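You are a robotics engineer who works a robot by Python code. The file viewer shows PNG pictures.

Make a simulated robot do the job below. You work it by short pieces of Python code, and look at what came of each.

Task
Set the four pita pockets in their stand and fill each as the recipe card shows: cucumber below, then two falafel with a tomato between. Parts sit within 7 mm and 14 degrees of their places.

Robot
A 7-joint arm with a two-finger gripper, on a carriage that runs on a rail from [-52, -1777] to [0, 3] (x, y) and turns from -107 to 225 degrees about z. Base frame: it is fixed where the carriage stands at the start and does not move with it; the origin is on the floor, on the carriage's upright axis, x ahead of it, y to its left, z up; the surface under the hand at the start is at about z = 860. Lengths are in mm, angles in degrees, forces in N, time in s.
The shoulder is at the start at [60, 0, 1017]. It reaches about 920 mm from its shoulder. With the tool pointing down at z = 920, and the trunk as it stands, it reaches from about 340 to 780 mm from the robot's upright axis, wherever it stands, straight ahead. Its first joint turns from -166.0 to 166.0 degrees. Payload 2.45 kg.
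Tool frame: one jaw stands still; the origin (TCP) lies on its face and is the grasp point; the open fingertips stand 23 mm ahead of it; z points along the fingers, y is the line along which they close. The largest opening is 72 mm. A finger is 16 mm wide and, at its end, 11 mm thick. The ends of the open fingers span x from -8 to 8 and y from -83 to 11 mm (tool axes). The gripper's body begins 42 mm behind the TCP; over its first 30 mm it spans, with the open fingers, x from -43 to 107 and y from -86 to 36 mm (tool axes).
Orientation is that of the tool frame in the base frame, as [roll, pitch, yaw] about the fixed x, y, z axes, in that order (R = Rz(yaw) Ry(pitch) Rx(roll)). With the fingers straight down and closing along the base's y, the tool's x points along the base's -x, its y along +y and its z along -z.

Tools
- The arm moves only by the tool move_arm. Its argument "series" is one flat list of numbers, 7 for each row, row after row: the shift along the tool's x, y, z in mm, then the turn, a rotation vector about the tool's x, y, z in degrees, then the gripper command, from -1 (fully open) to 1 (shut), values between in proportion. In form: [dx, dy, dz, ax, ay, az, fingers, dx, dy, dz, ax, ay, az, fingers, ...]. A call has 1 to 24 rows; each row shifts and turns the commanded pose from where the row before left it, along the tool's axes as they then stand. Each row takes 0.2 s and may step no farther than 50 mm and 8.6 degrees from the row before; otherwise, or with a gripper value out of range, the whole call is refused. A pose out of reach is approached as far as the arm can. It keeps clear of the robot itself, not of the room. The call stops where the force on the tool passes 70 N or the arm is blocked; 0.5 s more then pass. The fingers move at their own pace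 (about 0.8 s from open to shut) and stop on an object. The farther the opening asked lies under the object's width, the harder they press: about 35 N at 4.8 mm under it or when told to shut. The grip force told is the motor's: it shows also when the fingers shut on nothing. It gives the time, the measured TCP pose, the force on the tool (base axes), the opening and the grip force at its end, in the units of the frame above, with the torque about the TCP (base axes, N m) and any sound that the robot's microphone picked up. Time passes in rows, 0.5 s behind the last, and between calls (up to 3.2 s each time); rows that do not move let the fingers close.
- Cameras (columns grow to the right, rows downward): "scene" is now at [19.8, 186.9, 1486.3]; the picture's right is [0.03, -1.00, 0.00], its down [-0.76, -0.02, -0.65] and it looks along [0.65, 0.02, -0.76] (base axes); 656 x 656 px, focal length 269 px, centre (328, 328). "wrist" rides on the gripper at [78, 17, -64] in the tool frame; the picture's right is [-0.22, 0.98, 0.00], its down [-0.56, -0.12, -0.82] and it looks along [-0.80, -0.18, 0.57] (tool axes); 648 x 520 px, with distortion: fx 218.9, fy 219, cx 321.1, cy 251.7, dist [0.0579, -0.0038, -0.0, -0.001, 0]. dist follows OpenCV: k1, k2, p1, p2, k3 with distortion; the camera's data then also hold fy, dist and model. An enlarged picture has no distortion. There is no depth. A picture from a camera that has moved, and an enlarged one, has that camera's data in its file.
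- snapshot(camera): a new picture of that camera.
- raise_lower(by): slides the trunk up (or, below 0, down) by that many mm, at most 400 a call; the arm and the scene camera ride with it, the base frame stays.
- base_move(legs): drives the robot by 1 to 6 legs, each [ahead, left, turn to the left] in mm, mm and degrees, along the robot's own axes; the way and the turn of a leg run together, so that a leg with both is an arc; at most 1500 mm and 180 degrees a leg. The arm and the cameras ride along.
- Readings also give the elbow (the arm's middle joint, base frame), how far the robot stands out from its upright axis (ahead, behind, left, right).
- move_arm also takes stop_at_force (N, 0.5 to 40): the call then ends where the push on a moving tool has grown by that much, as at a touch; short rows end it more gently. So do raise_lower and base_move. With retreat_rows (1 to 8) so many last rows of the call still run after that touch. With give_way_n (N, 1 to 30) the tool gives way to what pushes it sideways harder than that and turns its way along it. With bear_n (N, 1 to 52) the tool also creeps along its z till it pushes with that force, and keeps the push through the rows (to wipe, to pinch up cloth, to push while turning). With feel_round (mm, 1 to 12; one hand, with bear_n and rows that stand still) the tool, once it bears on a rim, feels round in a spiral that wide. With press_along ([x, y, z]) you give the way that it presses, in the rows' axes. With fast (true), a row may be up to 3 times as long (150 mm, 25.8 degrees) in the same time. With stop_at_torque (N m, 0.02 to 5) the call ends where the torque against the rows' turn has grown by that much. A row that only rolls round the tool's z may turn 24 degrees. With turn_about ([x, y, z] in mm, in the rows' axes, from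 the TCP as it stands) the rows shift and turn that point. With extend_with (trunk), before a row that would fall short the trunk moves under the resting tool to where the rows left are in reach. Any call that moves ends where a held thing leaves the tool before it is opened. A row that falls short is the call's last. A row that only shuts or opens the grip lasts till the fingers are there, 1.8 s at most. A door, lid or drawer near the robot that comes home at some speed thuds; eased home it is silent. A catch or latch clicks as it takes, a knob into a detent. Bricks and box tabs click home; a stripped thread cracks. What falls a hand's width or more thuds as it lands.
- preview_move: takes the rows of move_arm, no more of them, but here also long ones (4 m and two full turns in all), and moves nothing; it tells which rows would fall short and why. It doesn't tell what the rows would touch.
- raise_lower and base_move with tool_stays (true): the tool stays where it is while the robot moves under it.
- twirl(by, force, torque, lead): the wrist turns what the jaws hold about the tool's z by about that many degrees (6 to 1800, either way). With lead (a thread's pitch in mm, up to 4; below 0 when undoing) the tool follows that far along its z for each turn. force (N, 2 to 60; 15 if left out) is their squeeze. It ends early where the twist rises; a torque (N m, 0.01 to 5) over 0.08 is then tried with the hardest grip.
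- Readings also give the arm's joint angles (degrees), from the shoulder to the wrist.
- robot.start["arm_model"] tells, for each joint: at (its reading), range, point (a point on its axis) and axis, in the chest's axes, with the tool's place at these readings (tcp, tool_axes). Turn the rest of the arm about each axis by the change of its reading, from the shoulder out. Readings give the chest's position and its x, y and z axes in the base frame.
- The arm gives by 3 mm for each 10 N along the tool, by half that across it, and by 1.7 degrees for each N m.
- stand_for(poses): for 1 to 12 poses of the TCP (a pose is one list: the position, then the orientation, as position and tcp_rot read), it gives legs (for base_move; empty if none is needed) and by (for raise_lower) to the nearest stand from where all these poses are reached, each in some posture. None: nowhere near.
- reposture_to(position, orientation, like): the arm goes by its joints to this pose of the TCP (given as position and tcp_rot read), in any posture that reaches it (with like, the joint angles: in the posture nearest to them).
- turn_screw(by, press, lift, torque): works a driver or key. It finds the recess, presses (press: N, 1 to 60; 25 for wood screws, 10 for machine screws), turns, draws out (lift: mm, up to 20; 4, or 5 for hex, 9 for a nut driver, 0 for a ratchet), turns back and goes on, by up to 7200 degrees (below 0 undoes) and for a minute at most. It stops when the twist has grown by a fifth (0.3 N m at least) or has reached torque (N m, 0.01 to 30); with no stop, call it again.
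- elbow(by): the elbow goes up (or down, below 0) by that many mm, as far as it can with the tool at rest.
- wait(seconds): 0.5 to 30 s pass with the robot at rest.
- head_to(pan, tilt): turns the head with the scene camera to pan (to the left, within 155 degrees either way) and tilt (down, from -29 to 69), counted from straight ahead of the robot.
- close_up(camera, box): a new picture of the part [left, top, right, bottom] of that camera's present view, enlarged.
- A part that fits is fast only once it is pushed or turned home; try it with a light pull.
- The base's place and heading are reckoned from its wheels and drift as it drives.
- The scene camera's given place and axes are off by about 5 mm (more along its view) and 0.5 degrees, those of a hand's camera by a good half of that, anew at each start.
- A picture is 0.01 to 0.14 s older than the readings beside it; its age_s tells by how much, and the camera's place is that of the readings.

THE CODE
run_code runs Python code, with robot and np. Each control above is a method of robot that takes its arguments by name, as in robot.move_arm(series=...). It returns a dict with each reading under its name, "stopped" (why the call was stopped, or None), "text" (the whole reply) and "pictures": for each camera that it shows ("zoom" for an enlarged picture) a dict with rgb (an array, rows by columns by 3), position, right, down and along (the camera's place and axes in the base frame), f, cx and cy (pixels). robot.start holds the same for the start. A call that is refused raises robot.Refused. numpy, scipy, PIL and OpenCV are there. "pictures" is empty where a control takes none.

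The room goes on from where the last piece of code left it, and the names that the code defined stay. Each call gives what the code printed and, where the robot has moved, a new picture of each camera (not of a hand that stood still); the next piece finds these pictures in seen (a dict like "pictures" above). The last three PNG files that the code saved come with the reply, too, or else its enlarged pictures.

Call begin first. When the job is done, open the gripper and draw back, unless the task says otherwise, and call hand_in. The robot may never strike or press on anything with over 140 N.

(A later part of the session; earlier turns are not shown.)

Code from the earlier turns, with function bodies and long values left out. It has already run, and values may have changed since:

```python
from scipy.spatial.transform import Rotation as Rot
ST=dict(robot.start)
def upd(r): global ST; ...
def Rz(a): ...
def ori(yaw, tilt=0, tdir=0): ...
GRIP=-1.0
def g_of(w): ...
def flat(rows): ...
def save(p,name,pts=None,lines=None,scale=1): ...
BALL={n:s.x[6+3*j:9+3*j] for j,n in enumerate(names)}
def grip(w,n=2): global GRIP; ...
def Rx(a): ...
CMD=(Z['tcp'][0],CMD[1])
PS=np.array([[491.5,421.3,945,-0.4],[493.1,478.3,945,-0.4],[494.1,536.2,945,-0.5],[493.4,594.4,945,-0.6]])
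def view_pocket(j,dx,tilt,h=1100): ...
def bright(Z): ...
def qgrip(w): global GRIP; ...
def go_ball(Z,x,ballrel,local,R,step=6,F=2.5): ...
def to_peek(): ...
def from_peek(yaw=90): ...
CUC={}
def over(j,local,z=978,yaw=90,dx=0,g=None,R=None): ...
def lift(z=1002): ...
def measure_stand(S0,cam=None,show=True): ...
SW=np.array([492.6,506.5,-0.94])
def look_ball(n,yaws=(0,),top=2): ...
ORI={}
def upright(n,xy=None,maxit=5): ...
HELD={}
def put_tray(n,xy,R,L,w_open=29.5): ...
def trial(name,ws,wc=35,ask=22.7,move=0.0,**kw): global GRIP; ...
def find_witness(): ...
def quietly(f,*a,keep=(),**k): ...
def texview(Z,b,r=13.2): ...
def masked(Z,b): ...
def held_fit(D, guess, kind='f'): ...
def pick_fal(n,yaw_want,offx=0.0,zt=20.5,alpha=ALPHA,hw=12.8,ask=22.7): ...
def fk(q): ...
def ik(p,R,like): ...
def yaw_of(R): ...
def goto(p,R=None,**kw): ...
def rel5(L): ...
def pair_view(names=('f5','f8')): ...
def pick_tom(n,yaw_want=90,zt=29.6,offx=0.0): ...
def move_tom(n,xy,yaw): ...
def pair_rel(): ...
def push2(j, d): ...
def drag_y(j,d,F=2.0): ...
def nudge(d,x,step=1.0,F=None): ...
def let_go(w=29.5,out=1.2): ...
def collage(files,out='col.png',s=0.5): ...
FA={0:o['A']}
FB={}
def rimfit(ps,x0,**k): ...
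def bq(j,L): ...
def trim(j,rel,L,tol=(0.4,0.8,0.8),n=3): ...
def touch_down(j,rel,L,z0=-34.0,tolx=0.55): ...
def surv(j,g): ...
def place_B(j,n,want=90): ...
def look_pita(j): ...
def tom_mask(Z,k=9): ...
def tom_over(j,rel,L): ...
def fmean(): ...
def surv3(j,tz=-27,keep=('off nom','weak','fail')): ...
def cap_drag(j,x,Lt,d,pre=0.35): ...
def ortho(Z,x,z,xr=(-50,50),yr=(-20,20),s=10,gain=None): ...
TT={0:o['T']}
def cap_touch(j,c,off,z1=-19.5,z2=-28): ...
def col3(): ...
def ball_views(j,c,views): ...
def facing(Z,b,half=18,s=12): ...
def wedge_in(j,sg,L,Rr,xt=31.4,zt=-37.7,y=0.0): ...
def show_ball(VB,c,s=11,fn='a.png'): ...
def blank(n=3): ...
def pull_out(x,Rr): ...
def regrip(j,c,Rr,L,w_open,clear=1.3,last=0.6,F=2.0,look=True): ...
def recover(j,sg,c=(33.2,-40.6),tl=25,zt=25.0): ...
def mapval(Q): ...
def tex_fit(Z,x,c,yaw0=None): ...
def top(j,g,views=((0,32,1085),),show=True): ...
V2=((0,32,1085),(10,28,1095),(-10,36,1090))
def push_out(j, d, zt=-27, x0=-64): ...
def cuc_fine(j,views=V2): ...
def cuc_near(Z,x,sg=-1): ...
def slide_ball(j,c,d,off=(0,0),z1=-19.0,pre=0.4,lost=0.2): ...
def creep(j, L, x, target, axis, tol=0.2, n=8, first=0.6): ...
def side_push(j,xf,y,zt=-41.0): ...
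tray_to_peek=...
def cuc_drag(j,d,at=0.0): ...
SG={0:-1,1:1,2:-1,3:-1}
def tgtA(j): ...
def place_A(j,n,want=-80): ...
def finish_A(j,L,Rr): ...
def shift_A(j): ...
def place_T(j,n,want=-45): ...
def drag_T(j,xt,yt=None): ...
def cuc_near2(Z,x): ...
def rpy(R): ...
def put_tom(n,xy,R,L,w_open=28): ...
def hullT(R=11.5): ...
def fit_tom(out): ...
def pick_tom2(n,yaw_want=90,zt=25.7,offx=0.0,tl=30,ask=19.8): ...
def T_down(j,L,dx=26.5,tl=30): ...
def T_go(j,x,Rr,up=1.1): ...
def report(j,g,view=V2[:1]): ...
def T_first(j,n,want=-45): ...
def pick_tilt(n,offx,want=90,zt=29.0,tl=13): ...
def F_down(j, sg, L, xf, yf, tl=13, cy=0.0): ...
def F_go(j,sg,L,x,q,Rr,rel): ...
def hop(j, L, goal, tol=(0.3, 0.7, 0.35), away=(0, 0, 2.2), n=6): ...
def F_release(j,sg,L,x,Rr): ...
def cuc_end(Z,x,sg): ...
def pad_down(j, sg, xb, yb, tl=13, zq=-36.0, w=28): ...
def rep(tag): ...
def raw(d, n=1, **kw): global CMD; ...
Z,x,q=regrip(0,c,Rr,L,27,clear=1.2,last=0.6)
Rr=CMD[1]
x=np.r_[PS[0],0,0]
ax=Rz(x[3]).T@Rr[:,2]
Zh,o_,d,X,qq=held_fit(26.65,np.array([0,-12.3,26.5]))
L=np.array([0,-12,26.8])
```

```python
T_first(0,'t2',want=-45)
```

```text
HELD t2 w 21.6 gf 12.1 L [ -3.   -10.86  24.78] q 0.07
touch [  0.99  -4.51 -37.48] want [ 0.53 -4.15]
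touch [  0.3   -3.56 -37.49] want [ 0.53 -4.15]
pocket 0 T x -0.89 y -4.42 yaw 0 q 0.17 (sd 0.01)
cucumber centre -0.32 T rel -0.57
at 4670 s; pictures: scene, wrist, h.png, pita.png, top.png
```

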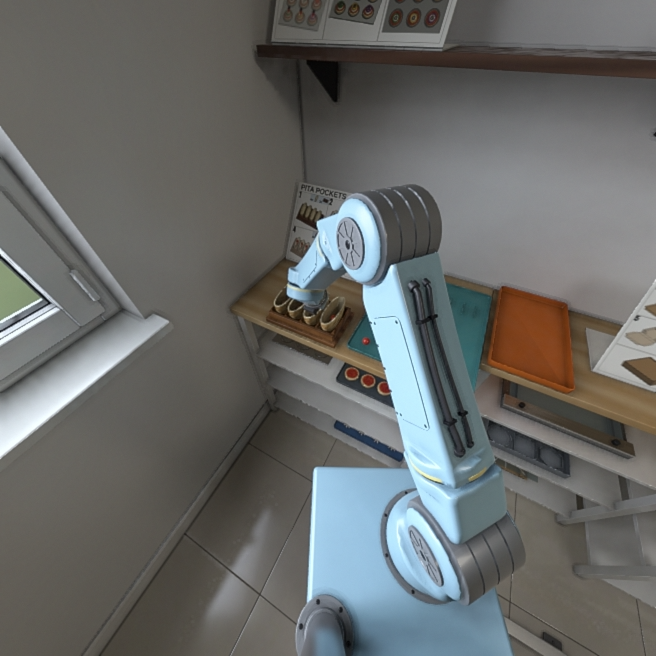

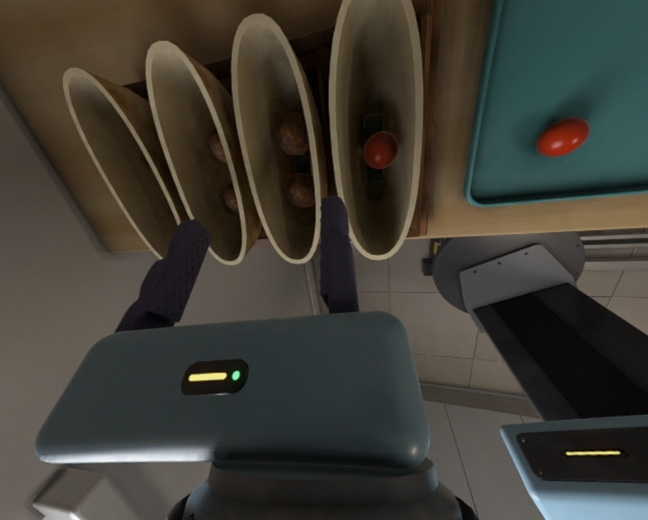

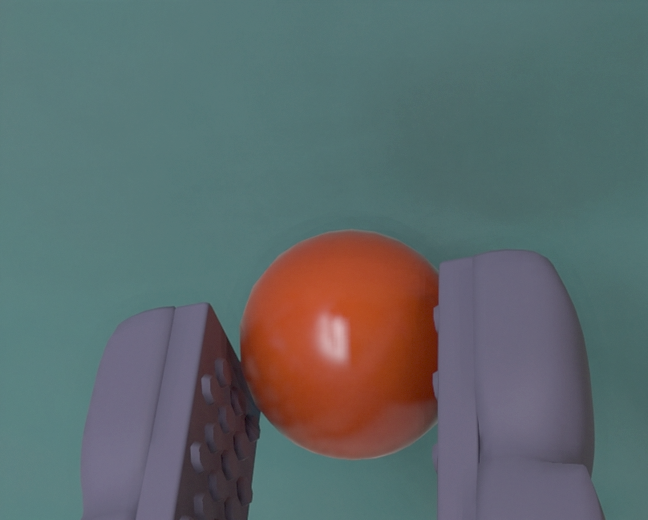

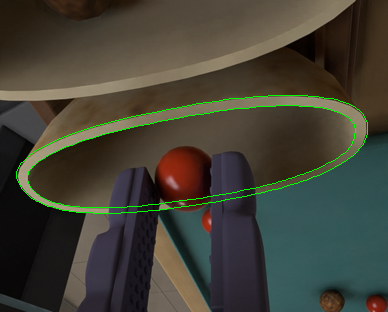

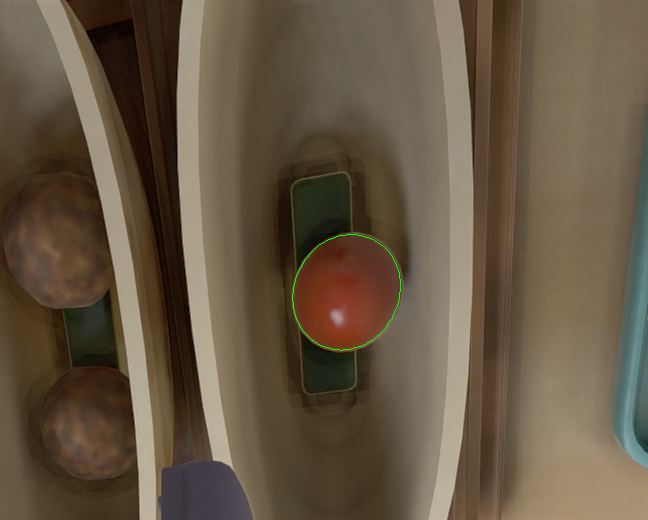

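```python
def seat_loop(j,L,rel,zs,tol=(0.3,0.3),n=7,up=2.0):
    # touch down, look, and hop till the held ball sits within tol of rel
    Z,x,q=bq(j,L)
    for k in range(n):
        e=np.array(rel[:2])-q[:2]
        nudge([0.75*e[0],0.75*e[1],zs+up-q[2]],x,step=0.8)
        r=nudge([0,0,-up-0.1],x,step=0.5); upd(robot.wait(seconds=0.5)); Z,x,q=bq(j,L); print('  seat',q,ST['wrist_force'])
        if (np.abs(np.array(rel[:2])-q[:2])<tol).all() and abs(q[2]-zs)<0.45: break
    return Z,x,q
def reset_T(j,goal):
    s=SG[j]; quietly(from_peek,0); Rr=ori(-90+PS[j,3]); L=np.array([s*3.3,-11.0,24.6]); off=np.array([1.0,0.9])
    c=np.r_[TT[j][:2]+off*[0.6,1],-37.4]
    Z,x,q=regrip(j,c,Rr,L,26.5,clear=1.0,last=0.5); assert q[2]<-36.3
    L=L+Rr.T@Rz(x[3])@(c-q); r=grip(19.8); assert r['grasp_force']>4; L[1]=-r['width']/2
    Z,x,q=seat_loop(j,L,np.array(goal)+off,-37.15); print('held at',q)
    let_go(26,0.8); quietly(to_peek)
    o=top(j,{'T':tuple(goal)},V2[:2]); TT[j]=o['T']; Z,x=quietly(view_pocket,j,*V2[0]); c1,c2=cuc_end(Z,x,-1),cuc_end(Z,x,1); CUC[j][0]=(c1+c2)/2
    print('cucumber centre %.2f %.2f'%(c1,c2),'T rel %.2f'%(TT[j][0]-CUC[j][0]),'top-bq',TT[j][:2]-q[:2])
reset_T(0,(-0.15,-5.45))
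```

```text
pre [  0.8   -3.21 -21.97]
mid False [0.2, 0.0, -0.6]
[  0.39  -3.54 -33.17]
in False seen [  0.34  -3.59 -38.11] reckoned [  0.53  -3.51 -36.63] [-0.1, -0.9, -0.5]
grip ask 19.8 -> 21.4 gf 12.4 F [-0.2, 1.5, -0.5] None
  seat [  1.18  -4.61 -36.35] [0.1, -0.5, 0.4]
  seat [  1.18  -4.75 -37.08] [-0.3, -0.2, 0.4]
  seat [  0.61  -3.68 -36.97] [0.0, -0.2, 0.6]
  seat [  1.19  -4.61 -37.17] [-0.3, -0.1, 2.2]
  seat [  0.89  -3.82 -37.26] [0.6, -0.7, 2.5]
  seat [  0.89  -4.59 -37.18] [0.2, -0.2, 2.1]
held at [  0.89  -4.59 -37.18]
pocket 0 T x -0.62 y -5.62 yaw 0 q 0.24 (sd 0.04)
cucumber centre -0.82 -0.63 T rel 0.11 top-bq [-1.51 -1.03]
at 4720 s; pictures: scene, wrist, pita.png, top.png
```

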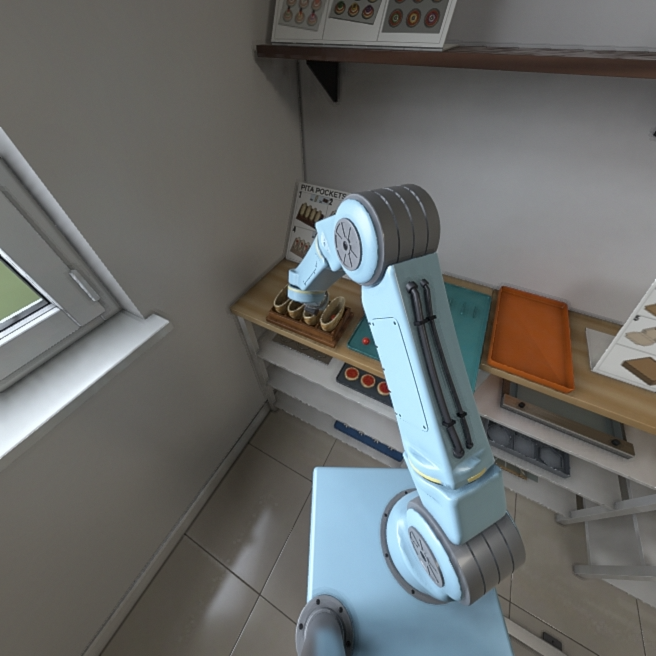

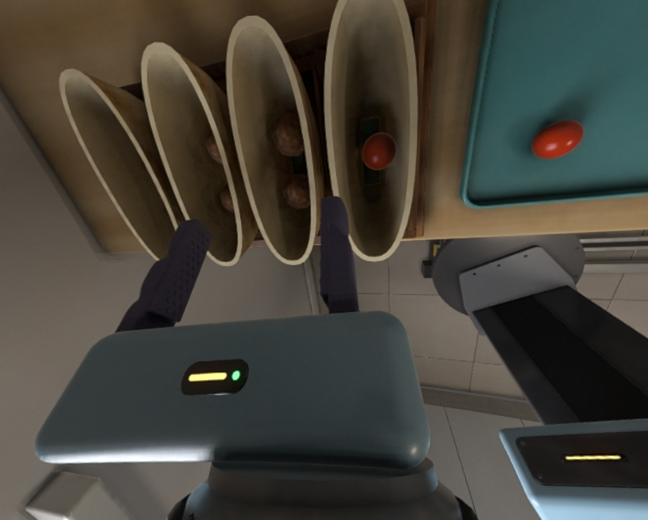

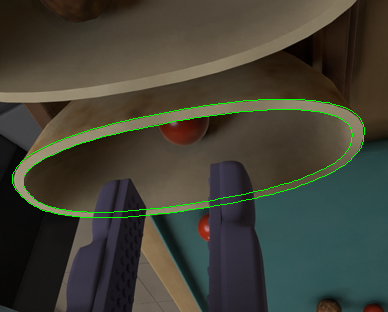

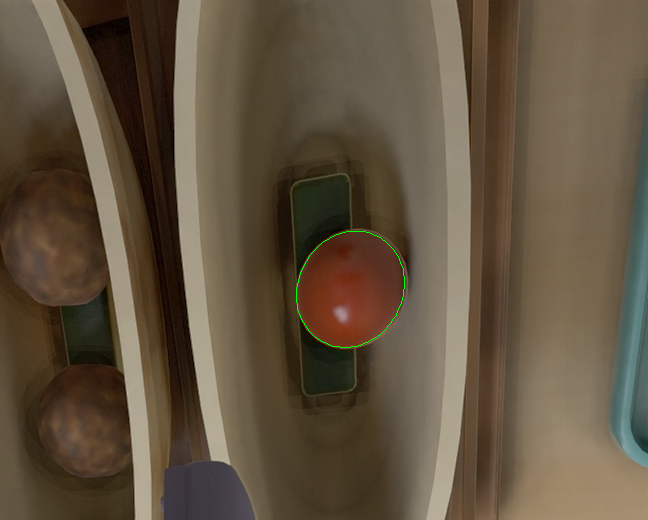

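```python
OFFB={1:np.array([0.25,0.95]),-1:np.array([-0.3,-0.4])}   # bq minus final place
def jaw_z(q,L,xT,tl=13): return q[2]+(abs(q[0]-xT)-4.3)*np.tan(np.radians(tl))+(L[2]-23)/np.cos(np.radians(tl))
def F_set(j,sg,L,xf,yf,tl=13,cy=0.0,tol=(0.3,0.55,0.35)):
    Rr=ori(-90*sg+PS[j,3]-cy)@Rx(tl); rel=np.array([xf,yf])+OFFB[sg]; p,Rc_=CMD
    zr=-24.55-jaw_z(np.r_[rel,0],L,TT[j][0]+(0.6 if sg>0 else 0),tl); goal=np.r_[rel,zr]; print('goal',goal)
    if p[1]<380: quietly(goto,[p[0],p[1],1005],Rc_,step=20,gain=0.15,quiet=True); quietly(goto,[510,360,1005],Rr,step=25,astep=5,gain=0.15,quiet=True)
    Z,x=quietly(over,j,L,R=Rr,dx=rel[0]+sg*1.5,z=985); assert ST['grasp_force']>6
    r=quietly(go_ball,Z,x,[rel[0]+sg*1.5,rel[1],-12],L,Rr,step=6); assert not r['stopped']
    Z,x,q=quietly(trim,j,[rel[0]+sg*1.0,rel[1],-22],L,tol=(0.5,0.6,1.5),n=2); print('at',q)
    Z,x,q=quietly(trim,j,[rel[0]+sg*0.3,rel[1],-27.5],L,tol=(0.4,0.5,1.0),n=3); print('at',q)
    Z,x,q=quietly(trim,j,[rel[0]+sg*0.1,rel[1],-31.0],L,tol=(0.35,0.5,0.7),n=3); print('at',q)
    r=nudge([0,0,zr+0.2-q[2]],x,step=0.5); upd(robot.wait(seconds=0.7))
    return (*hop2(j,L,goal,tol),Rr,goal)
def hop2(j,L,goal,tol,n=7,up=2.6):
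    for it in range(n+1):
        Z,x,q=bq(j,L); e=np.array(goal,float)-q; print('  at',q,'yaw %.1f'%x[3],ST['wrist_force'])
        if (np.abs(e)<tol).all() or it==n: break
        k=np.where(np.abs(e)<np.array(tol)*0.6,0.3,0.6)
        nudge(np.array([0,0,up])+e*k*[1,1,0],x,step=0.9); nudge(np.array([0,0,-up])+e*k*[0,0,1],x,step=0.5); upd(robot.wait(seconds=0.7))
    return Z,x,q
def F_free(j,sg,L,x,Rr,w=27):
    qgrip(w); upd(robot.wait(seconds=0.5)); Z,x,q=bq(j,L); print('released at',q)
    ax=Rz(x[3]).T@Rr[:,2]; nudge(-ax*6+[sg*0.3,0,0],x,step=0.6); nudge(-ax*22-[sg*3,0,0],x,step=3); quietly(lift); quietly(to_peek); return q
quietly(from_peek,90)
L=pick_tilt('f3',-2.6,want=90)
assert abs(HELD['lean']).max()<4 and abs(HELD['cy'])<5 and 27.7<L[2]<29.2
Z,x,q,Rr,goal=F_set(0,-1,L,-22.45,2.55,cy=HELD['cy']); print('jaw',jaw_z(q,L,TT[0][0]),ST['width'],ST['grasp_force'],fmean()); blank()
```

```text
HELD f3 w 23.0 gf 12.1 L [ -3.09 -11.79  29.66] z est [29.7 29.7] q 0.11 corr 0.67 lean x,y [-0.8  0.3] corner off -0.4
after a jog [ -2.69 -11.59  29.3 ] q 0.01 23.0 12.5
Traceback (most recent call last):
  File "code301", line 27, in <module>
    assert abs(HELD['lean']).max()<4 and abs(HELD['cy'])<5 and 27.7<L[2]<29.2
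           ^^^^^^^^^^^^^^^^^^^^^^^^^^^^^^^^^^^^^^^^^^^^^^^^^^^^^^^^^^^^^^^^^^
AssertionError
at 4740 s; pictures: scene, wrist, h.png
```

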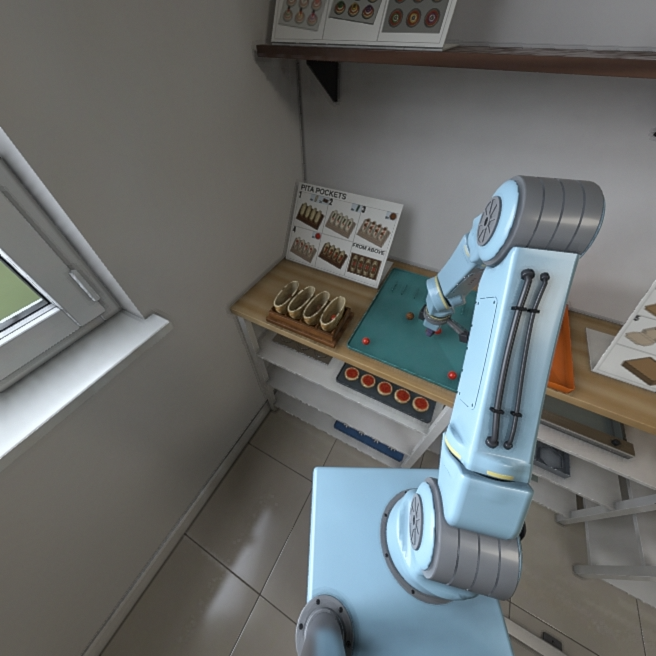

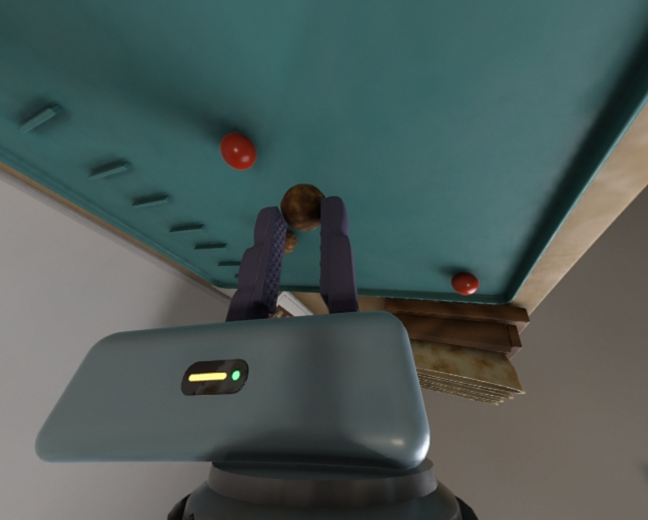

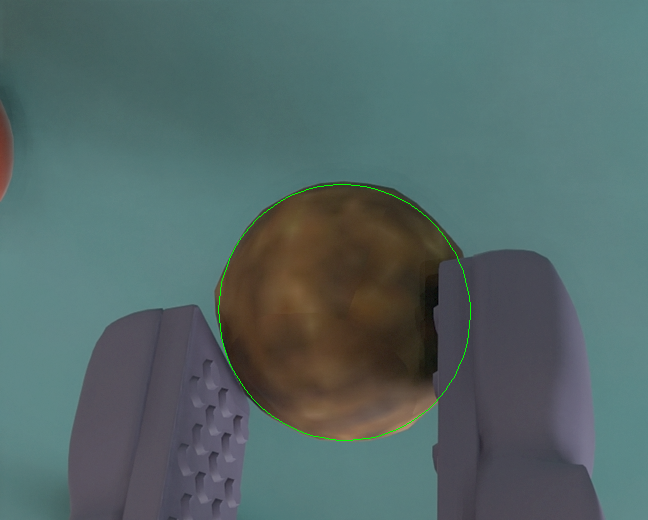

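```python
L=np.array([-2.8,-11.65,29.2])
Z,x,q,Rr,goal=F_set(0,-1,L,-22.45,2.55,cy=HELD['cy']); print('jaw',jaw_z(q,L,TT[0][0]),ST['width'],ST['grasp_force'],fmean()); blank()
```

```text
goal [-22.75   2.15 -35.03]
at [-24.08   2.39 -21.66]
at [-22.73   2.6  -27.29]
at [-23.69   2.11 -30.61]
  at [-23.7    2.23 -35.17] yaw -1.5 [0.0, -0.4, -0.6]
  at [-22.71   1.61 -36.04] yaw -1.4 [0.5, -0.6, 1.3]
  at [-21.98   2.   -35.57] yaw -1.6 [-0.5, 0.3, -0.1]
  at [-23.05   1.34 -34.58] yaw -1.7 [0.5, 0.5, 0.2]
  at [-23.01   2.11 -35.3 ] yaw -2.1 [0.7, 0.5, -0.4]
jaw -24.761677141572182 23.0 12.0 [ 0.5 -0.2 -0.3]
at 4769 s; pictures: scene, wrist, z0.png, z1.png, z2.png
```

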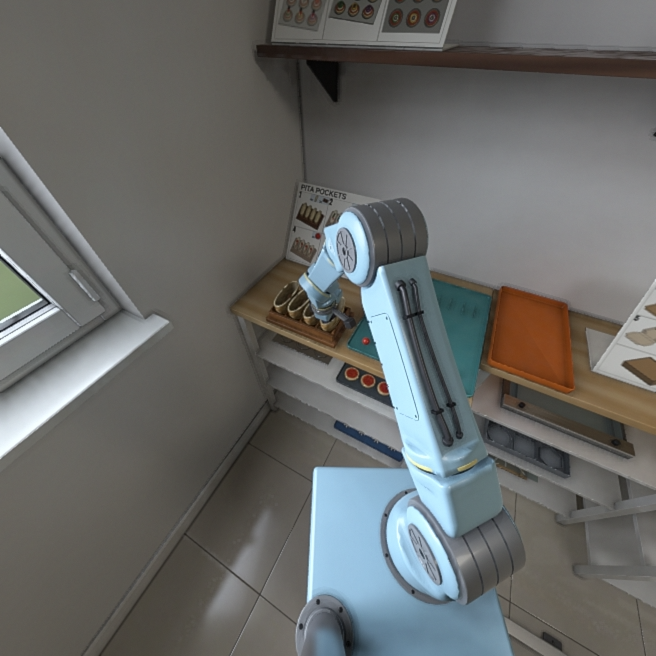

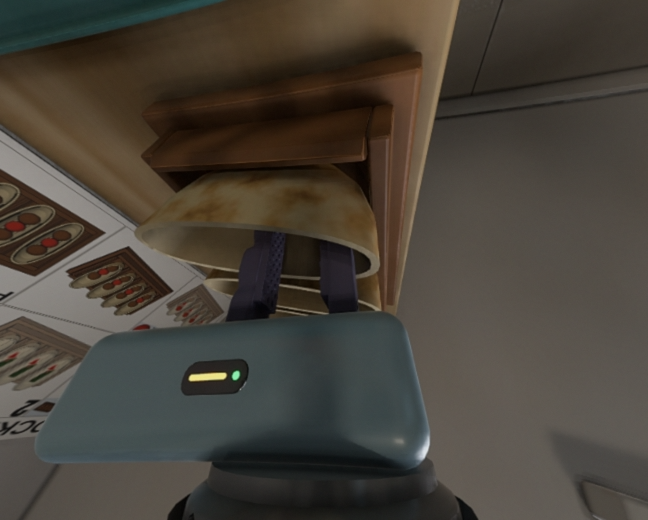

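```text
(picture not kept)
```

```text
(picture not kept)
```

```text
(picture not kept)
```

```python
q=F_free(0,-1,L,x,Rr)
o=top(0,{'B':(-22.5,2.5),'T':(-0.6,-5.6)},V2[:2]); FB[0]=o['B']; TT[0]=o['T']
Z,x=quietly(view_pocket,0,*V2[0]); print('cucumber %.2f'%cuc_end(Z,x,1),x[:4]); PS[0,:2]=x[:2]; PS[0,3]=x[3]
```

```text
released at [-23.02   2.11 -35.27]
pocket 0 B x -22.90 y 2.68 yaw -1 q 0.74 (sd 0.02)  T x 0.06 y -5.73 yaw 0 q 0.17 (sd 0.00)
cucumber -0.73 [491.77 421.38 944.24  -1.86]
at 4782 s; pictures: scene, wrist, top.png
```

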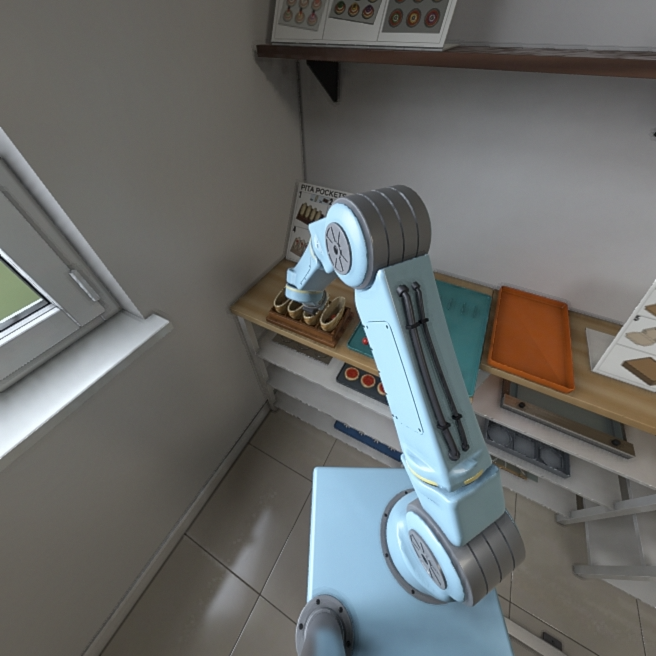

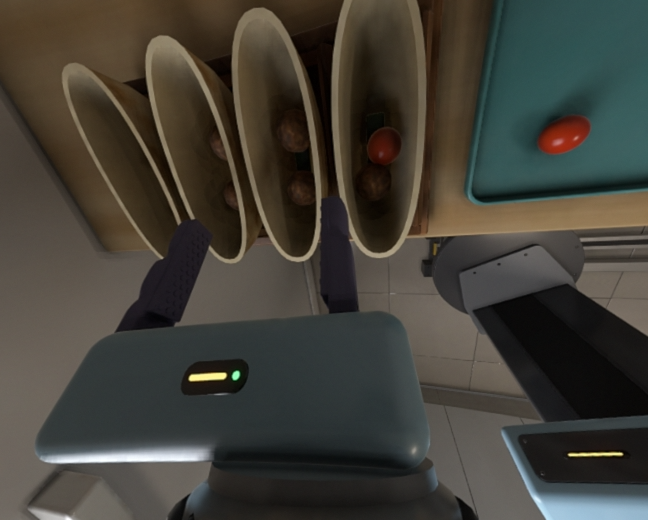

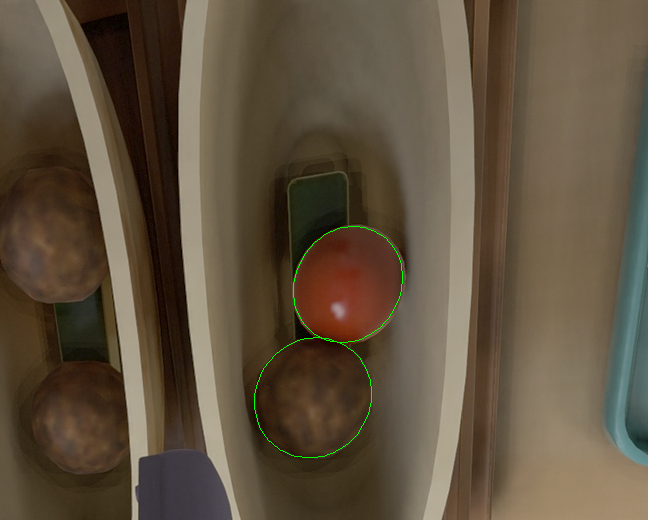

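```python
def pick_F(n,sg,j,zt=29.2):
    L=quietly(pick_fal,n,-80 if sg>0 else 90,offx=-sg*SG[j]*2.6,zt=zt,alpha=-13,hw=12.3,ask=21.3,keep=('HELD',))
    p=CMD[0]; quietly(goto,p+[0,0,-20],CMD[1],step=20,gain=0,quiet=True); quietly(goto,p,CMD[1],step=20,gain=0,quiet=True); upd(robot.wait(seconds=2))
    Zh,o_,d,X,qq=held_fit(26.65,L); print('after a jog',X,'q %.2f'%qq,ST['width'],ST['grasp_force'])
    if qq<0.04 and abs(X-L).max()<1.2: L=(L+X)/2
    assert abs(HELD['lean']).max()<4 and abs(HELD['cy'])<5 and 27.7<L[2]<29.9 and ST['grasp_force']>9 and ST['width']>22.5
    return L
quietly(from_peek,0)
L=pick_F('f7',1,0); print(L)
Z,x,q,Rr,goal=F_set(0,1,L,22.45,2.4,cy=HELD['cy'],tol=(0.55,0.6,0.45)); print('jaw',jaw_z(q,L,TT[0][0]+0.6),ST['width'],ST['grasp_force'],fmean()); blank()
```

```text
HELD f7 w 22.7 gf 12.6 L [  2.93 -11.76  29.44] z est [29.3 29.6] q 0.03 corr 0.70 lean x,y [0.4 0. ] corner off -0.3
after a jog [  3.22 -11.62  29.13] q 0.01 22.7 12.4
[  3.08 -11.69  29.29]
goal [ 22.7    3.35 -35.1 ]
at [ 23.7    3.13 -21.2 ]
at [ 22.13   3.39 -27.47]
at [ 22.06   3.61 -30.75]
  at [ 22.92   3.34 -33.57] yaw -1.9 [0.0, -0.1, 0.0]
  at [ 22.8    3.21 -34.67] yaw -1.8 [0.9, 0.2, 0.4]
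jaw -24.103923071165998 22.7 11.8 [ 0.7  0.9 -0.1]
at 4826 s; pictures: scene, wrist, z0.png, z1.png, z2.png
```

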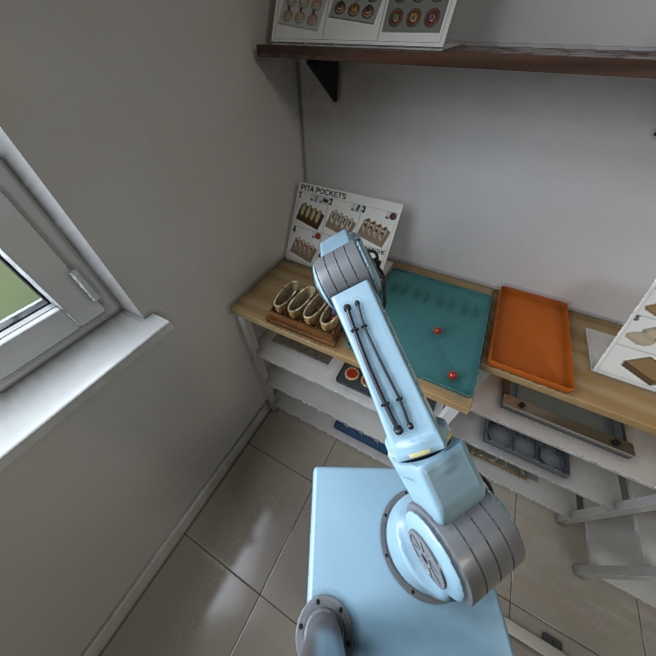

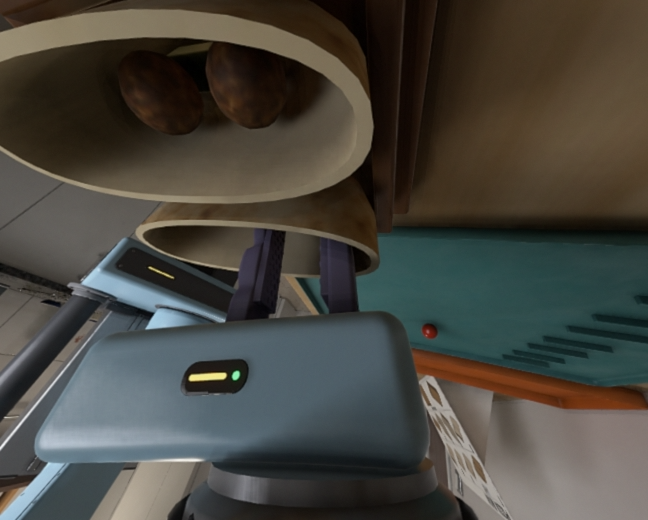

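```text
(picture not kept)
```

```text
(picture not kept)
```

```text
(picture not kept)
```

```python
def crawl(j,L,x,sgn,until,step=0.22,n=14,hold=None):
    # small steps along x till the point L has passed 'until'
    for it in range(n):
        Z,x,q=bq(j,L); print('  ',q,'yaw %.1f'%x[3])
        if sgn*(q[0]-until)>=0: break
        d=np.array([sgn*step,0,0.])
        if hold is not None: d[1:]=np.clip((np.array(hold)-q[1:])*0.25,-0.12,0.12)
        raw(Rz(x[3])@d); upd(robot.wait(seconds=0.8))
    return Z,x,q
Z,x,q=crawl(0,L,x,-1,21.8,hold=(3.3,-34.8)); print('jaw',jaw_z(q,L,0.3)); blank()
```

```text
[ 22.75   3.2  -34.7 ] yaw -1.8
   [ 22.73   3.2  -34.71] yaw -1.8
   [ 22.42   2.86 -35.37] yaw -2.1
   [ 22.42   2.87 -35.34] yaw -2.1
   [ 22.41   2.9  -35.32] yaw -2.1
   [ 21.88   3.64 -34.42] yaw -2.0
   [ 21.88   3.63 -34.44] yaw -1.9
   [ 21.54   2.35 -35.43] yaw -1.9
jaw -25.068968085941613
at 4834 s; pictures: scene, wrist, z0.png, z1.png, z2.png
```

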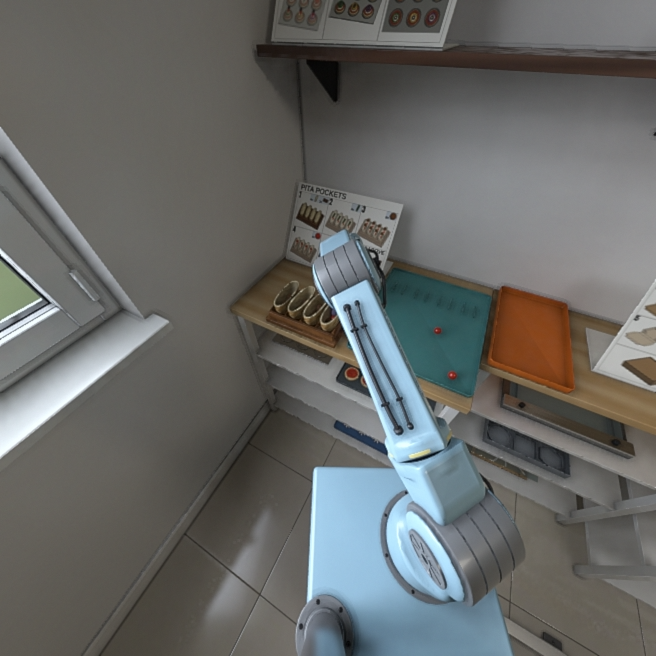

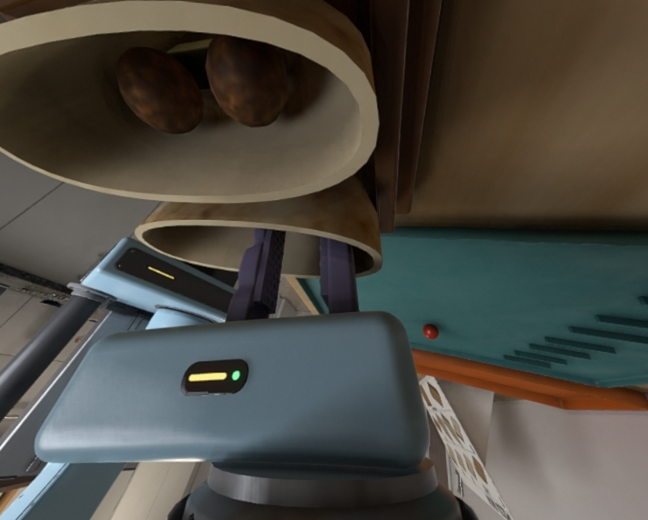

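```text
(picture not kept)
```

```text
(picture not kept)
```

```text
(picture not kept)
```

```python
def settle_to(j,L,x,goal,lo,hi,n=16,k=0.35,mx=0.3):
    goal=np.array(goal,float)
    for it in range(n):
        Z,x,q=bq(j,L); print('  ',q,'yaw %.1f'%x[3])
        if (q>=lo).all() and (q<=hi).all(): return Z,x,q,True
        raw(Rz(x[3])@np.clip((goal-q)*k,-mx,mx)); upd(robot.wait(seconds=0.8))
    Z,x,q=bq(j,L); return Z,x,q,False
raw(Rz(x[3])@np.array([0.3,0.4,0.3])); upd(robot.wait(seconds=0.8))
Z,x,q,ok=settle_to(0,L,x,(21.9,3.3,-34.7),(21.55,2.9,-35.15),(22.1,3.8,-34.1)); print(ok,'jaw',jaw_z(q,L,0.0),fmean()); blank()
```

```text
[ 22.34   2.65 -35.54] yaw -1.9
   [ 21.91   3.81 -34.36] yaw -2.0
   [ 21.92   3.81 -34.35] yaw -2.0
   [ 21.52   3.38 -34.58] yaw -2.0
   [ 21.51   3.41 -34.55] yaw -2.0
   [ 21.52   3.4  -34.57] yaw -2.0
   [ 21.53   3.41 -34.55] yaw -2.0
   [ 21.5    3.39 -34.57] yaw -2.0
   [ 21.53   3.4  -34.56] yaw -2.0
   [ 22.43   3.84 -34.59] yaw -2.0
   [ 22.39   3.84 -34.61] yaw -2.0
   [ 21.53   3.37 -34.62] yaw -2.0
   [ 21.5    3.36 -34.62] yaw -2.0
   [ 21.5    3.32 -34.64] yaw -2.0
   [ 21.52   3.36 -34.61] yaw -2.0
   [ 22.89   2.83 -34.7 ] yaw -1.9
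False jaw -24.356991482737975 [-0.4  1.2 -0.7]
at 4855 s; pictures: scene, wrist, z0.png, z1.png, z2.png
```

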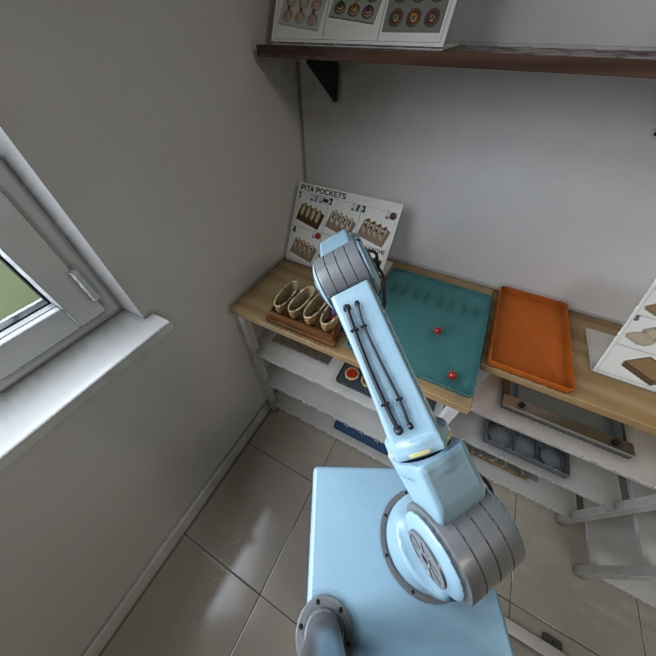

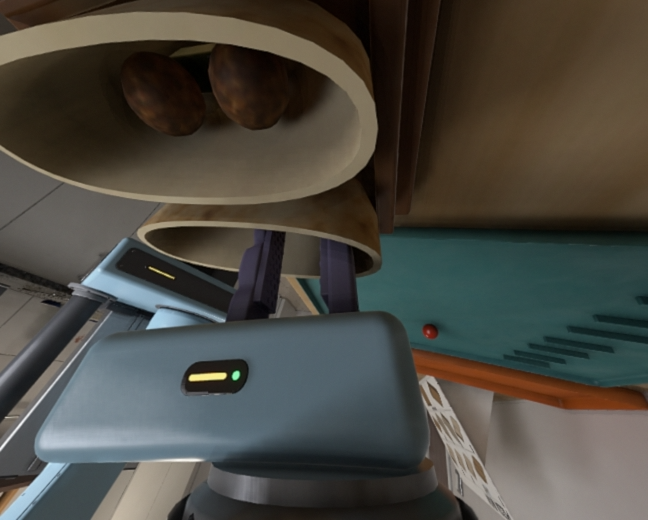

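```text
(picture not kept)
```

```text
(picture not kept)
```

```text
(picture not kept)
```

```python
Z,x,q,ok=settle_to(0,L,x,(21.9,3.5,-34.6),(21.45,3.2,-35.15),(22.05,3.88,-34.1),k=0.2,mx=0.2); print(ok,'jaw',jaw_z(q,L,0.0),fmean())
if ok:
    q=F_free(0,1,L,x,Rr)
    o=top(0,{'A':(21.4,2.5),'B':(-22.8,2.7),'T':(-0.6,-5.7)},V2[:2]); FA[0]=o['A']; FB[0]=o['B']; TT[0]=o['T']
```

```text
[ 21.88   3.7  -34.82] yaw -1.9
True jaw -24.3129735893747 [-0.8  1.  -0.1]
released at [ 21.84   3.69 -34.8 ]
pocket 0 A x 21.77 y 2.64 yaw -0 q 0.89 (sd 0.02)  B x -22.92 y 2.63 yaw -1 q 0.74 (sd 0.03)  T x -0.99 y -5.78 yaw 0 q 0.12 (sd 0.07)
at 4873 s; pictures: scene, wrist, top.png
```

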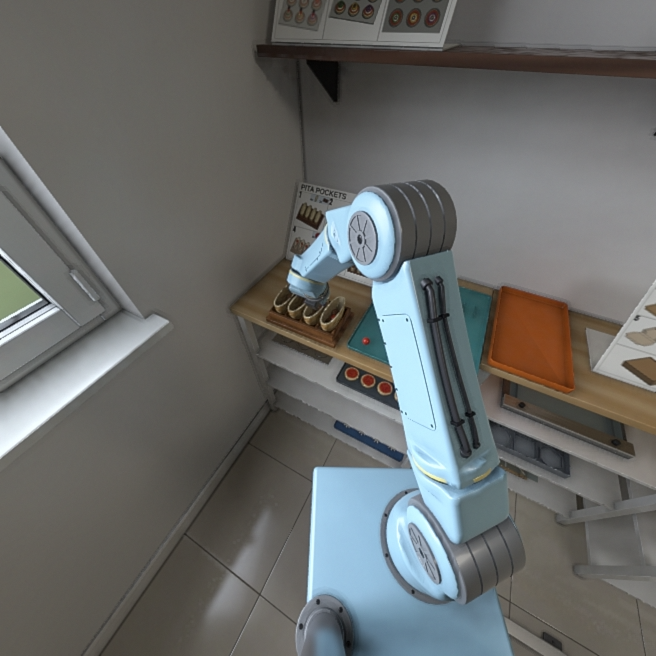

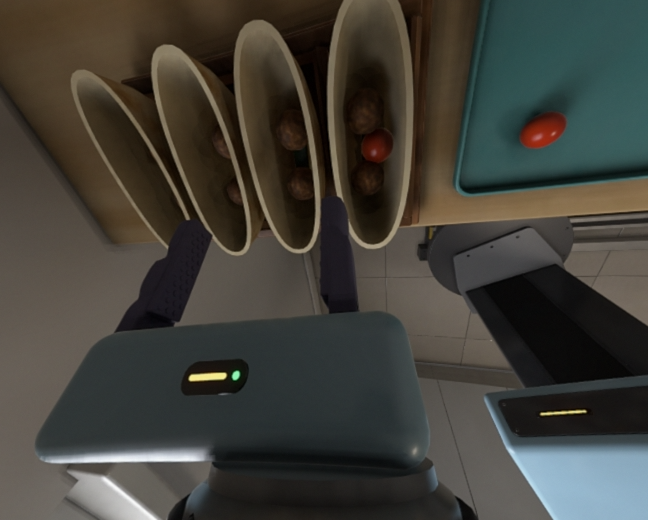

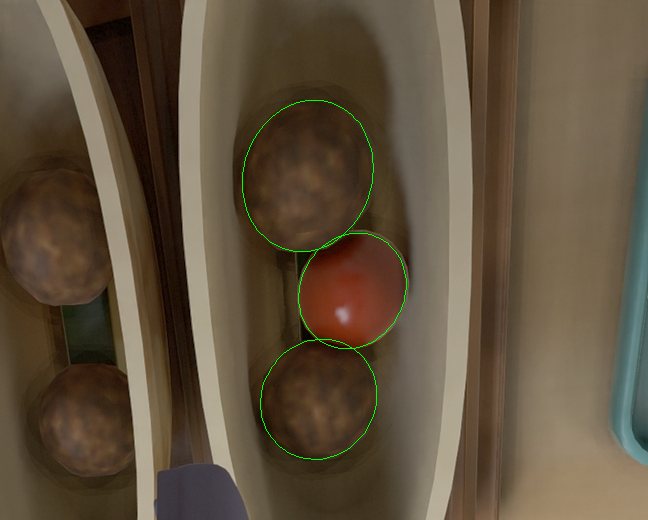

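```python
WC=181.6
def swing(dy,dx=0.0,L=(0,0,23.)):
    # move the fingertip by dy (tool y) and dx (tool x) by a turn about the wrist's centre
    global CMD
    a=np.array([-dy,dx,0])/(WC+L[2]); Rr_=Rot.from_rotvec(a).as_matrix(); c=np.array([0,0,-WC]); t=c-Rr_@c
    r=upd(robot.move_arm(series=flat([list(t)+list(np.degrees(a))+[GRIP]]))); p,R=CMD; CMD=(p+R@t,R@Rr_); return r
quietly(from_peek,90); Lt=np.array([0,0,23.])
Z,x=quietly(over,1,Lt,R=ori(90+PS[1,3])@Rx(13),z=976,g=g_of(28),dx=-30); upd(robot.wait(seconds=1.5))
Z,x,q0=bq(1,Lt); tot=0
for d in (-.2,)*9+(.2,)*9:
    swing(d); tot-=d; upd(robot.wait(seconds=0.8)); Z,x,q=bq(1,Lt); print('%.1f'%tot,(q-q0).round(2),ST['joint angles'])
blank()
```

```text
0.2 [-0. -0. -0.] [-26.3, 44.9, 0.4, 86.7, -29.2, 48.7, -36.6]
0.4 [-0.   -0.02 -0.01] [-26.3, 44.9, 0.4, 86.7, -29.2, 48.7, -36.6]
0.6 [ 0.83  0.62 -0.2 ] [-26.3, 45.0, 0.4, 86.5, -29.3, 48.9, -36.7]
0.8 [ 0.84  0.6  -0.18] [-26.3, 45.0, 0.4, 86.5, -29.3, 48.9, -36.7]
1.0 [ 0.87  0.6  -0.19] [-26.3, 45.0, 0.4, 86.5, -29.3, 48.9, -36.7]
1.2 [ 0.83  0.6  -0.18] [-26.3, 45.0, 0.4, 86.5, -29.3, 48.9, -36.7]
1.4 [ 0.83  0.62 -0.18] [-26.3, 45.0, 0.4, 86.5, -29.3, 48.9, -36.7]
1.6 [ 1.32 -0.32  0.92] [-26.2, 44.9, 0.5, 86.6, -29.3, 48.9, -36.9]
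1.8 [2.26 0.08 1.07] [-26.4, 44.8, 0.2, 86.8, -29.3, 48.3, -36.4]
1.6 [2.28 0.08 1.03] [-26.4, 44.8, 0.2, 86.8, -29.3, 48.3, -36.4]
1.4 [ 1.37 -0.28  0.89] [-26.4, 44.7, 0.2, 87.0, -29.3, 48.1, -36.2]
1.2 [ 1.38 -0.31  0.85] [-26.4, 44.7, 0.2, 87.0, -29.3, 48.1, -36.2]
1.0 [ 1.38 -0.32  0.86] [-26.4, 44.7, 0.2, 87.0, -29.3, 48.1, -36.2]
0.8 [ 1.36 -0.25  0.79] [-26.2, 44.9, 0.5, 86.6, -29.3, 48.9, -36.9]
0.6 [-0.04  0.16  0.74] [-26.3, 44.8, 0.4, 86.7, -29.3, 48.9, -36.7]
0.4 [-0.05  0.16  0.73] [-26.3, 44.8, 0.4, 86.7, -29.3, 48.9, -36.7]
0.2 [-0.05  0.17  0.74] [-26.3, 44.8, 0.4, 86.7, -29.3, 48.9, -36.7]
0.0 [-0.04  0.07 -0.19] [-26.3, 44.9, 0.4, 86.7, -29.3, 48.7, -36.6]
at 4900 s; pictures: scene, wrist, z0.png, z1.png, z2.png
```

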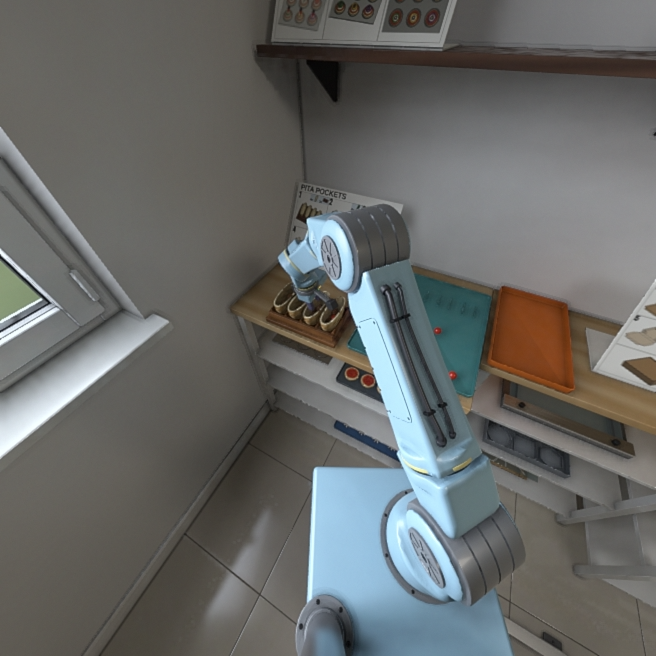

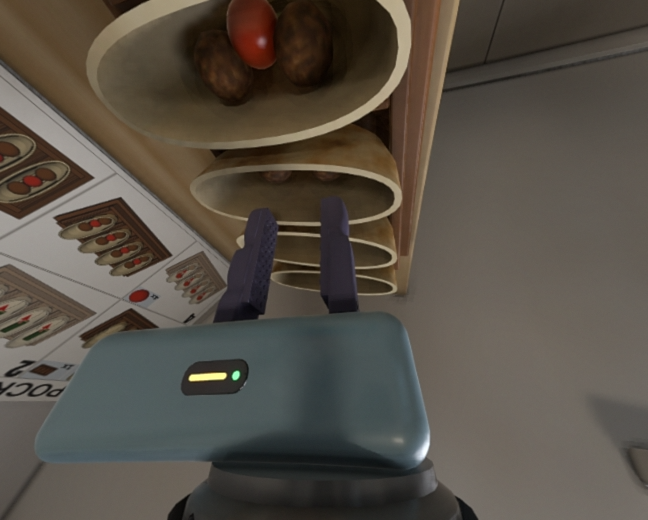

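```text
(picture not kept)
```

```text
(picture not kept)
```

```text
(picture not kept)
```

```python
def tip_turn(ax=0.0,ay=0.0,az=0.0,n=1):
    global CMD
    r=upd(robot.move_arm(series=flat([[0,0,0,ax/n,ay/n,az/n,GRIP]]*n))); p,R=CMD; CMD=(p,R@Rot.from_rotvec(np.radians([ax,ay,az])).as_matrix()); return r
Z,x,q0=bq(1,Lt); Z,x,c0=bq(1,[0,0,0]); tot=0
for d in (.25,)*9+(-.25,)*9:
    tip_turn(d); tot+=d; upd(robot.wait(seconds=0.8)); Z,x,q=bq(1,Lt); p_,R_=Z['tcp']; c=Rz(x[3]).T@(p_-x[:3]); print('%.2f'%tot,'tip',(q-q0).round(2),'tcp',(c-c0).round(2),ST['tcp_rot'],'yaw %.2f'%x[3])
blank()
```

```text
0.25 tip [-0.01  0.01 -0.  ] tcp [-0.    0.01 -0.  ] [-167.0, 0.0, -92.8] yaw -3.17
0.50 tip [-0.52  0.28  0.69] tcp [-0.72  0.19  0.64] [-166.4, 0.3, -92.8] yaw -3.12
0.75 tip [-0.53  0.29  0.68] tcp [-0.73  0.19  0.63] [-166.4, 0.3, -92.8] yaw -3.11
1.00 tip [-0.5   0.13  0.9 ] tcp [-0.74  0.2   0.84] [-166.2, -0.2, -92.8] yaw -3.15
1.25 tip [ 0.04 -0.61  0.53] tcp [-0.42 -0.64  0.42] [-165.8, 0.1, -92.8] yaw -3.05
1.50 tip [ 0.03 -0.61  0.49] tcp [-0.44 -0.64  0.38] [-165.8, 0.1, -92.8] yaw -3.04
1.75 tip [0.63 0.05 0.55] tcp [-0.09  0.11  0.36] [-165.0, -0.1, -92.8] yaw -3.08
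2.00 tip [0.63 0.05 0.56] tcp [-0.09  0.11  0.37] [-165.0, -0.1, -92.8] yaw -3.07
2.25 tip [0.66 0.05 0.57] tcp [-0.22 -0.04  0.34] [-164.7, 0.2, -92.8] yaw -3.14
2.00 tip [ 0.62 -0.03  0.64] tcp [-0.07  0.02  0.47] [-165.1, -0.2, -92.8] yaw -3.13
1.75 tip [ 0.64 -0.06  0.67] tcp [-0.05 -0.01  0.5 ] [-165.1, -0.2, -92.8] yaw -3.13
1.50 tip [ 0.63 -0.04  0.65] tcp [-0.07  0.01  0.47] [-165.1, -0.2, -92.8] yaw -3.12
1.25 tip [ 0.63 -0.03  0.63] tcp [ 0.2  -0.07  0.52] [-165.8, 0.1, -92.8] yaw -3.14
1.00 tip [ 0.64 -0.05  0.65] tcp [ 0.21 -0.08  0.54] [-165.8, 0.1, -92.8] yaw -3.13
0.75 tip [ 0.66 -0.11  0.71] tcp [ 0.42 -0.03  0.65] [-166.3, -0.2, -92.8] yaw -3.24
0.50 tip [ 0.67 -0.09  0.73] tcp [ 0.44 -0.01  0.67] [-166.3, -0.2, -92.8] yaw -3.23
0.25 tip [-0.24 -0.52  0.64] tcp [-0.23 -0.53  0.63] [-166.9, 0.1, -92.8] yaw -3.17
0.00 tip [-0.23 -0.53  0.65] tcp [-0.23 -0.53  0.65] [-166.9, 0.1, -92.8] yaw -3.18
at 4922 s; pictures: scene, wrist, z0.png, z1.png, z2.png
```

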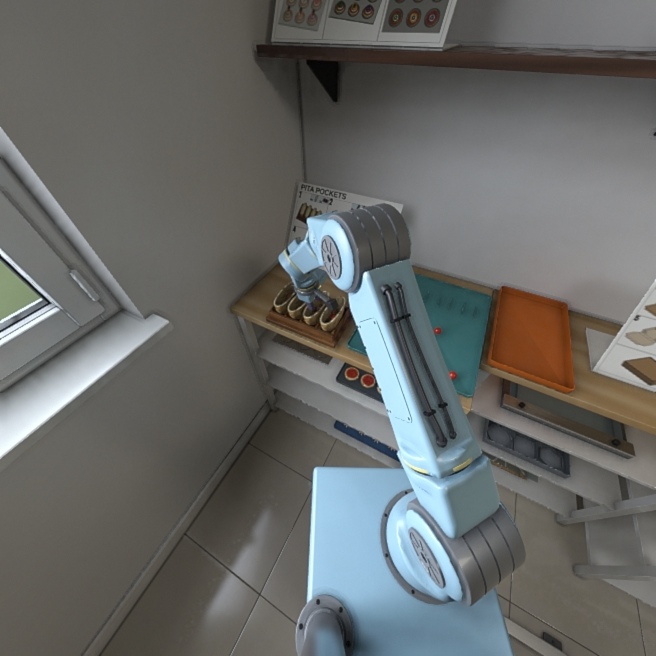

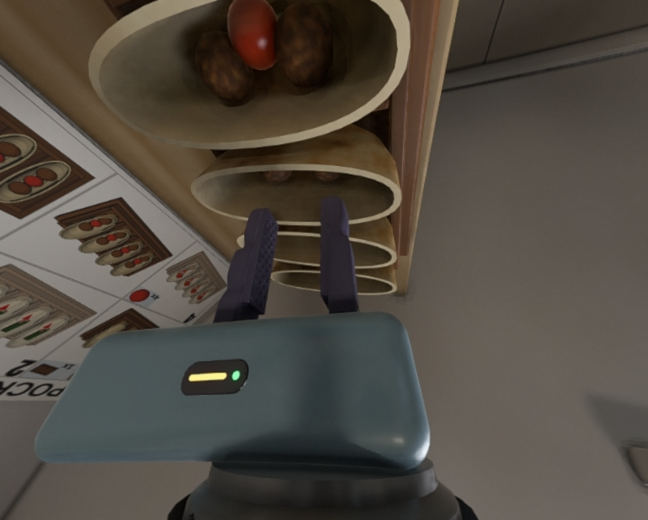

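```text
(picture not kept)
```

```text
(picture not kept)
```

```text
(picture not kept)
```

```python
quietly(lift); quietly(to_peek)
offs=[]
for dy in (-35,5,45):
    S,off=measure_stand(SW,cam=[SW[0]+12,SW[1]+dy,1200]); offs.append(off)
print(np.mean(offs,0).round(2))
for j in (1,2,3):
    Z,x=quietly(view_pocket,j,*V2[0]); x6=_rimfit([Z],x[:4],free=range(6),rng=(2,1.2,0.8),verbose=False); print(j,x[:4],x6.round(2))
blank()
```

```text
stand [492.4  507.53  -1.08   1.02] res 1.9 match [0.54 0.87 0.73 0.3  0.82 0.85]
[[-0.93 -0.4  -0.64]
 [-1.31  0.12 -2.17]
 [-0.27 -0.95 -3.15]
 [-1.12 -0.8   2.69]]
stand [493.58 505.67  -1.05   1.02] res 0.6 match [0.6  0.84 0.62 0.56 0.95 0.86]
[[-0.99 -0.33 -0.68]
 [-1.38  0.12 -2.12]
 [-0.35 -0.99 -3.06]
 [-1.2  -0.95  2.86]]
stand [492.57 506.12  -1.1    1.02] res 5.9 match [0.52 0.54 0.39 0.75 0.89 0.33]
[[-0.5  -0.2  -0.45]
 [-1.18  0.24 -1.83]
 [-0.34 -0.77 -2.81]
 [-1.38 -0.7   3.07]]
[[-0.8  -0.31 -0.59]
 [-1.29  0.16 -2.04]
 [-0.32 -0.9  -3.01]
 [-1.23 -0.82  2.88]]
1 [489.87 478.25 945.95  -3.18] [491.42 477.88 946.31  -3.2    2.4    3.9 ]
2 [492.81 535.27 944.01  -4.04] [494.29 534.96 944.18  -4.04   2.33   2.65]
3 [492.86 592.66 946.02   1.97] [494.3  592.74 946.09   1.93   2.38  -0.84]
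at 4931 s; pictures: scene, wrist, z0.png, z1.png, z2.png
```

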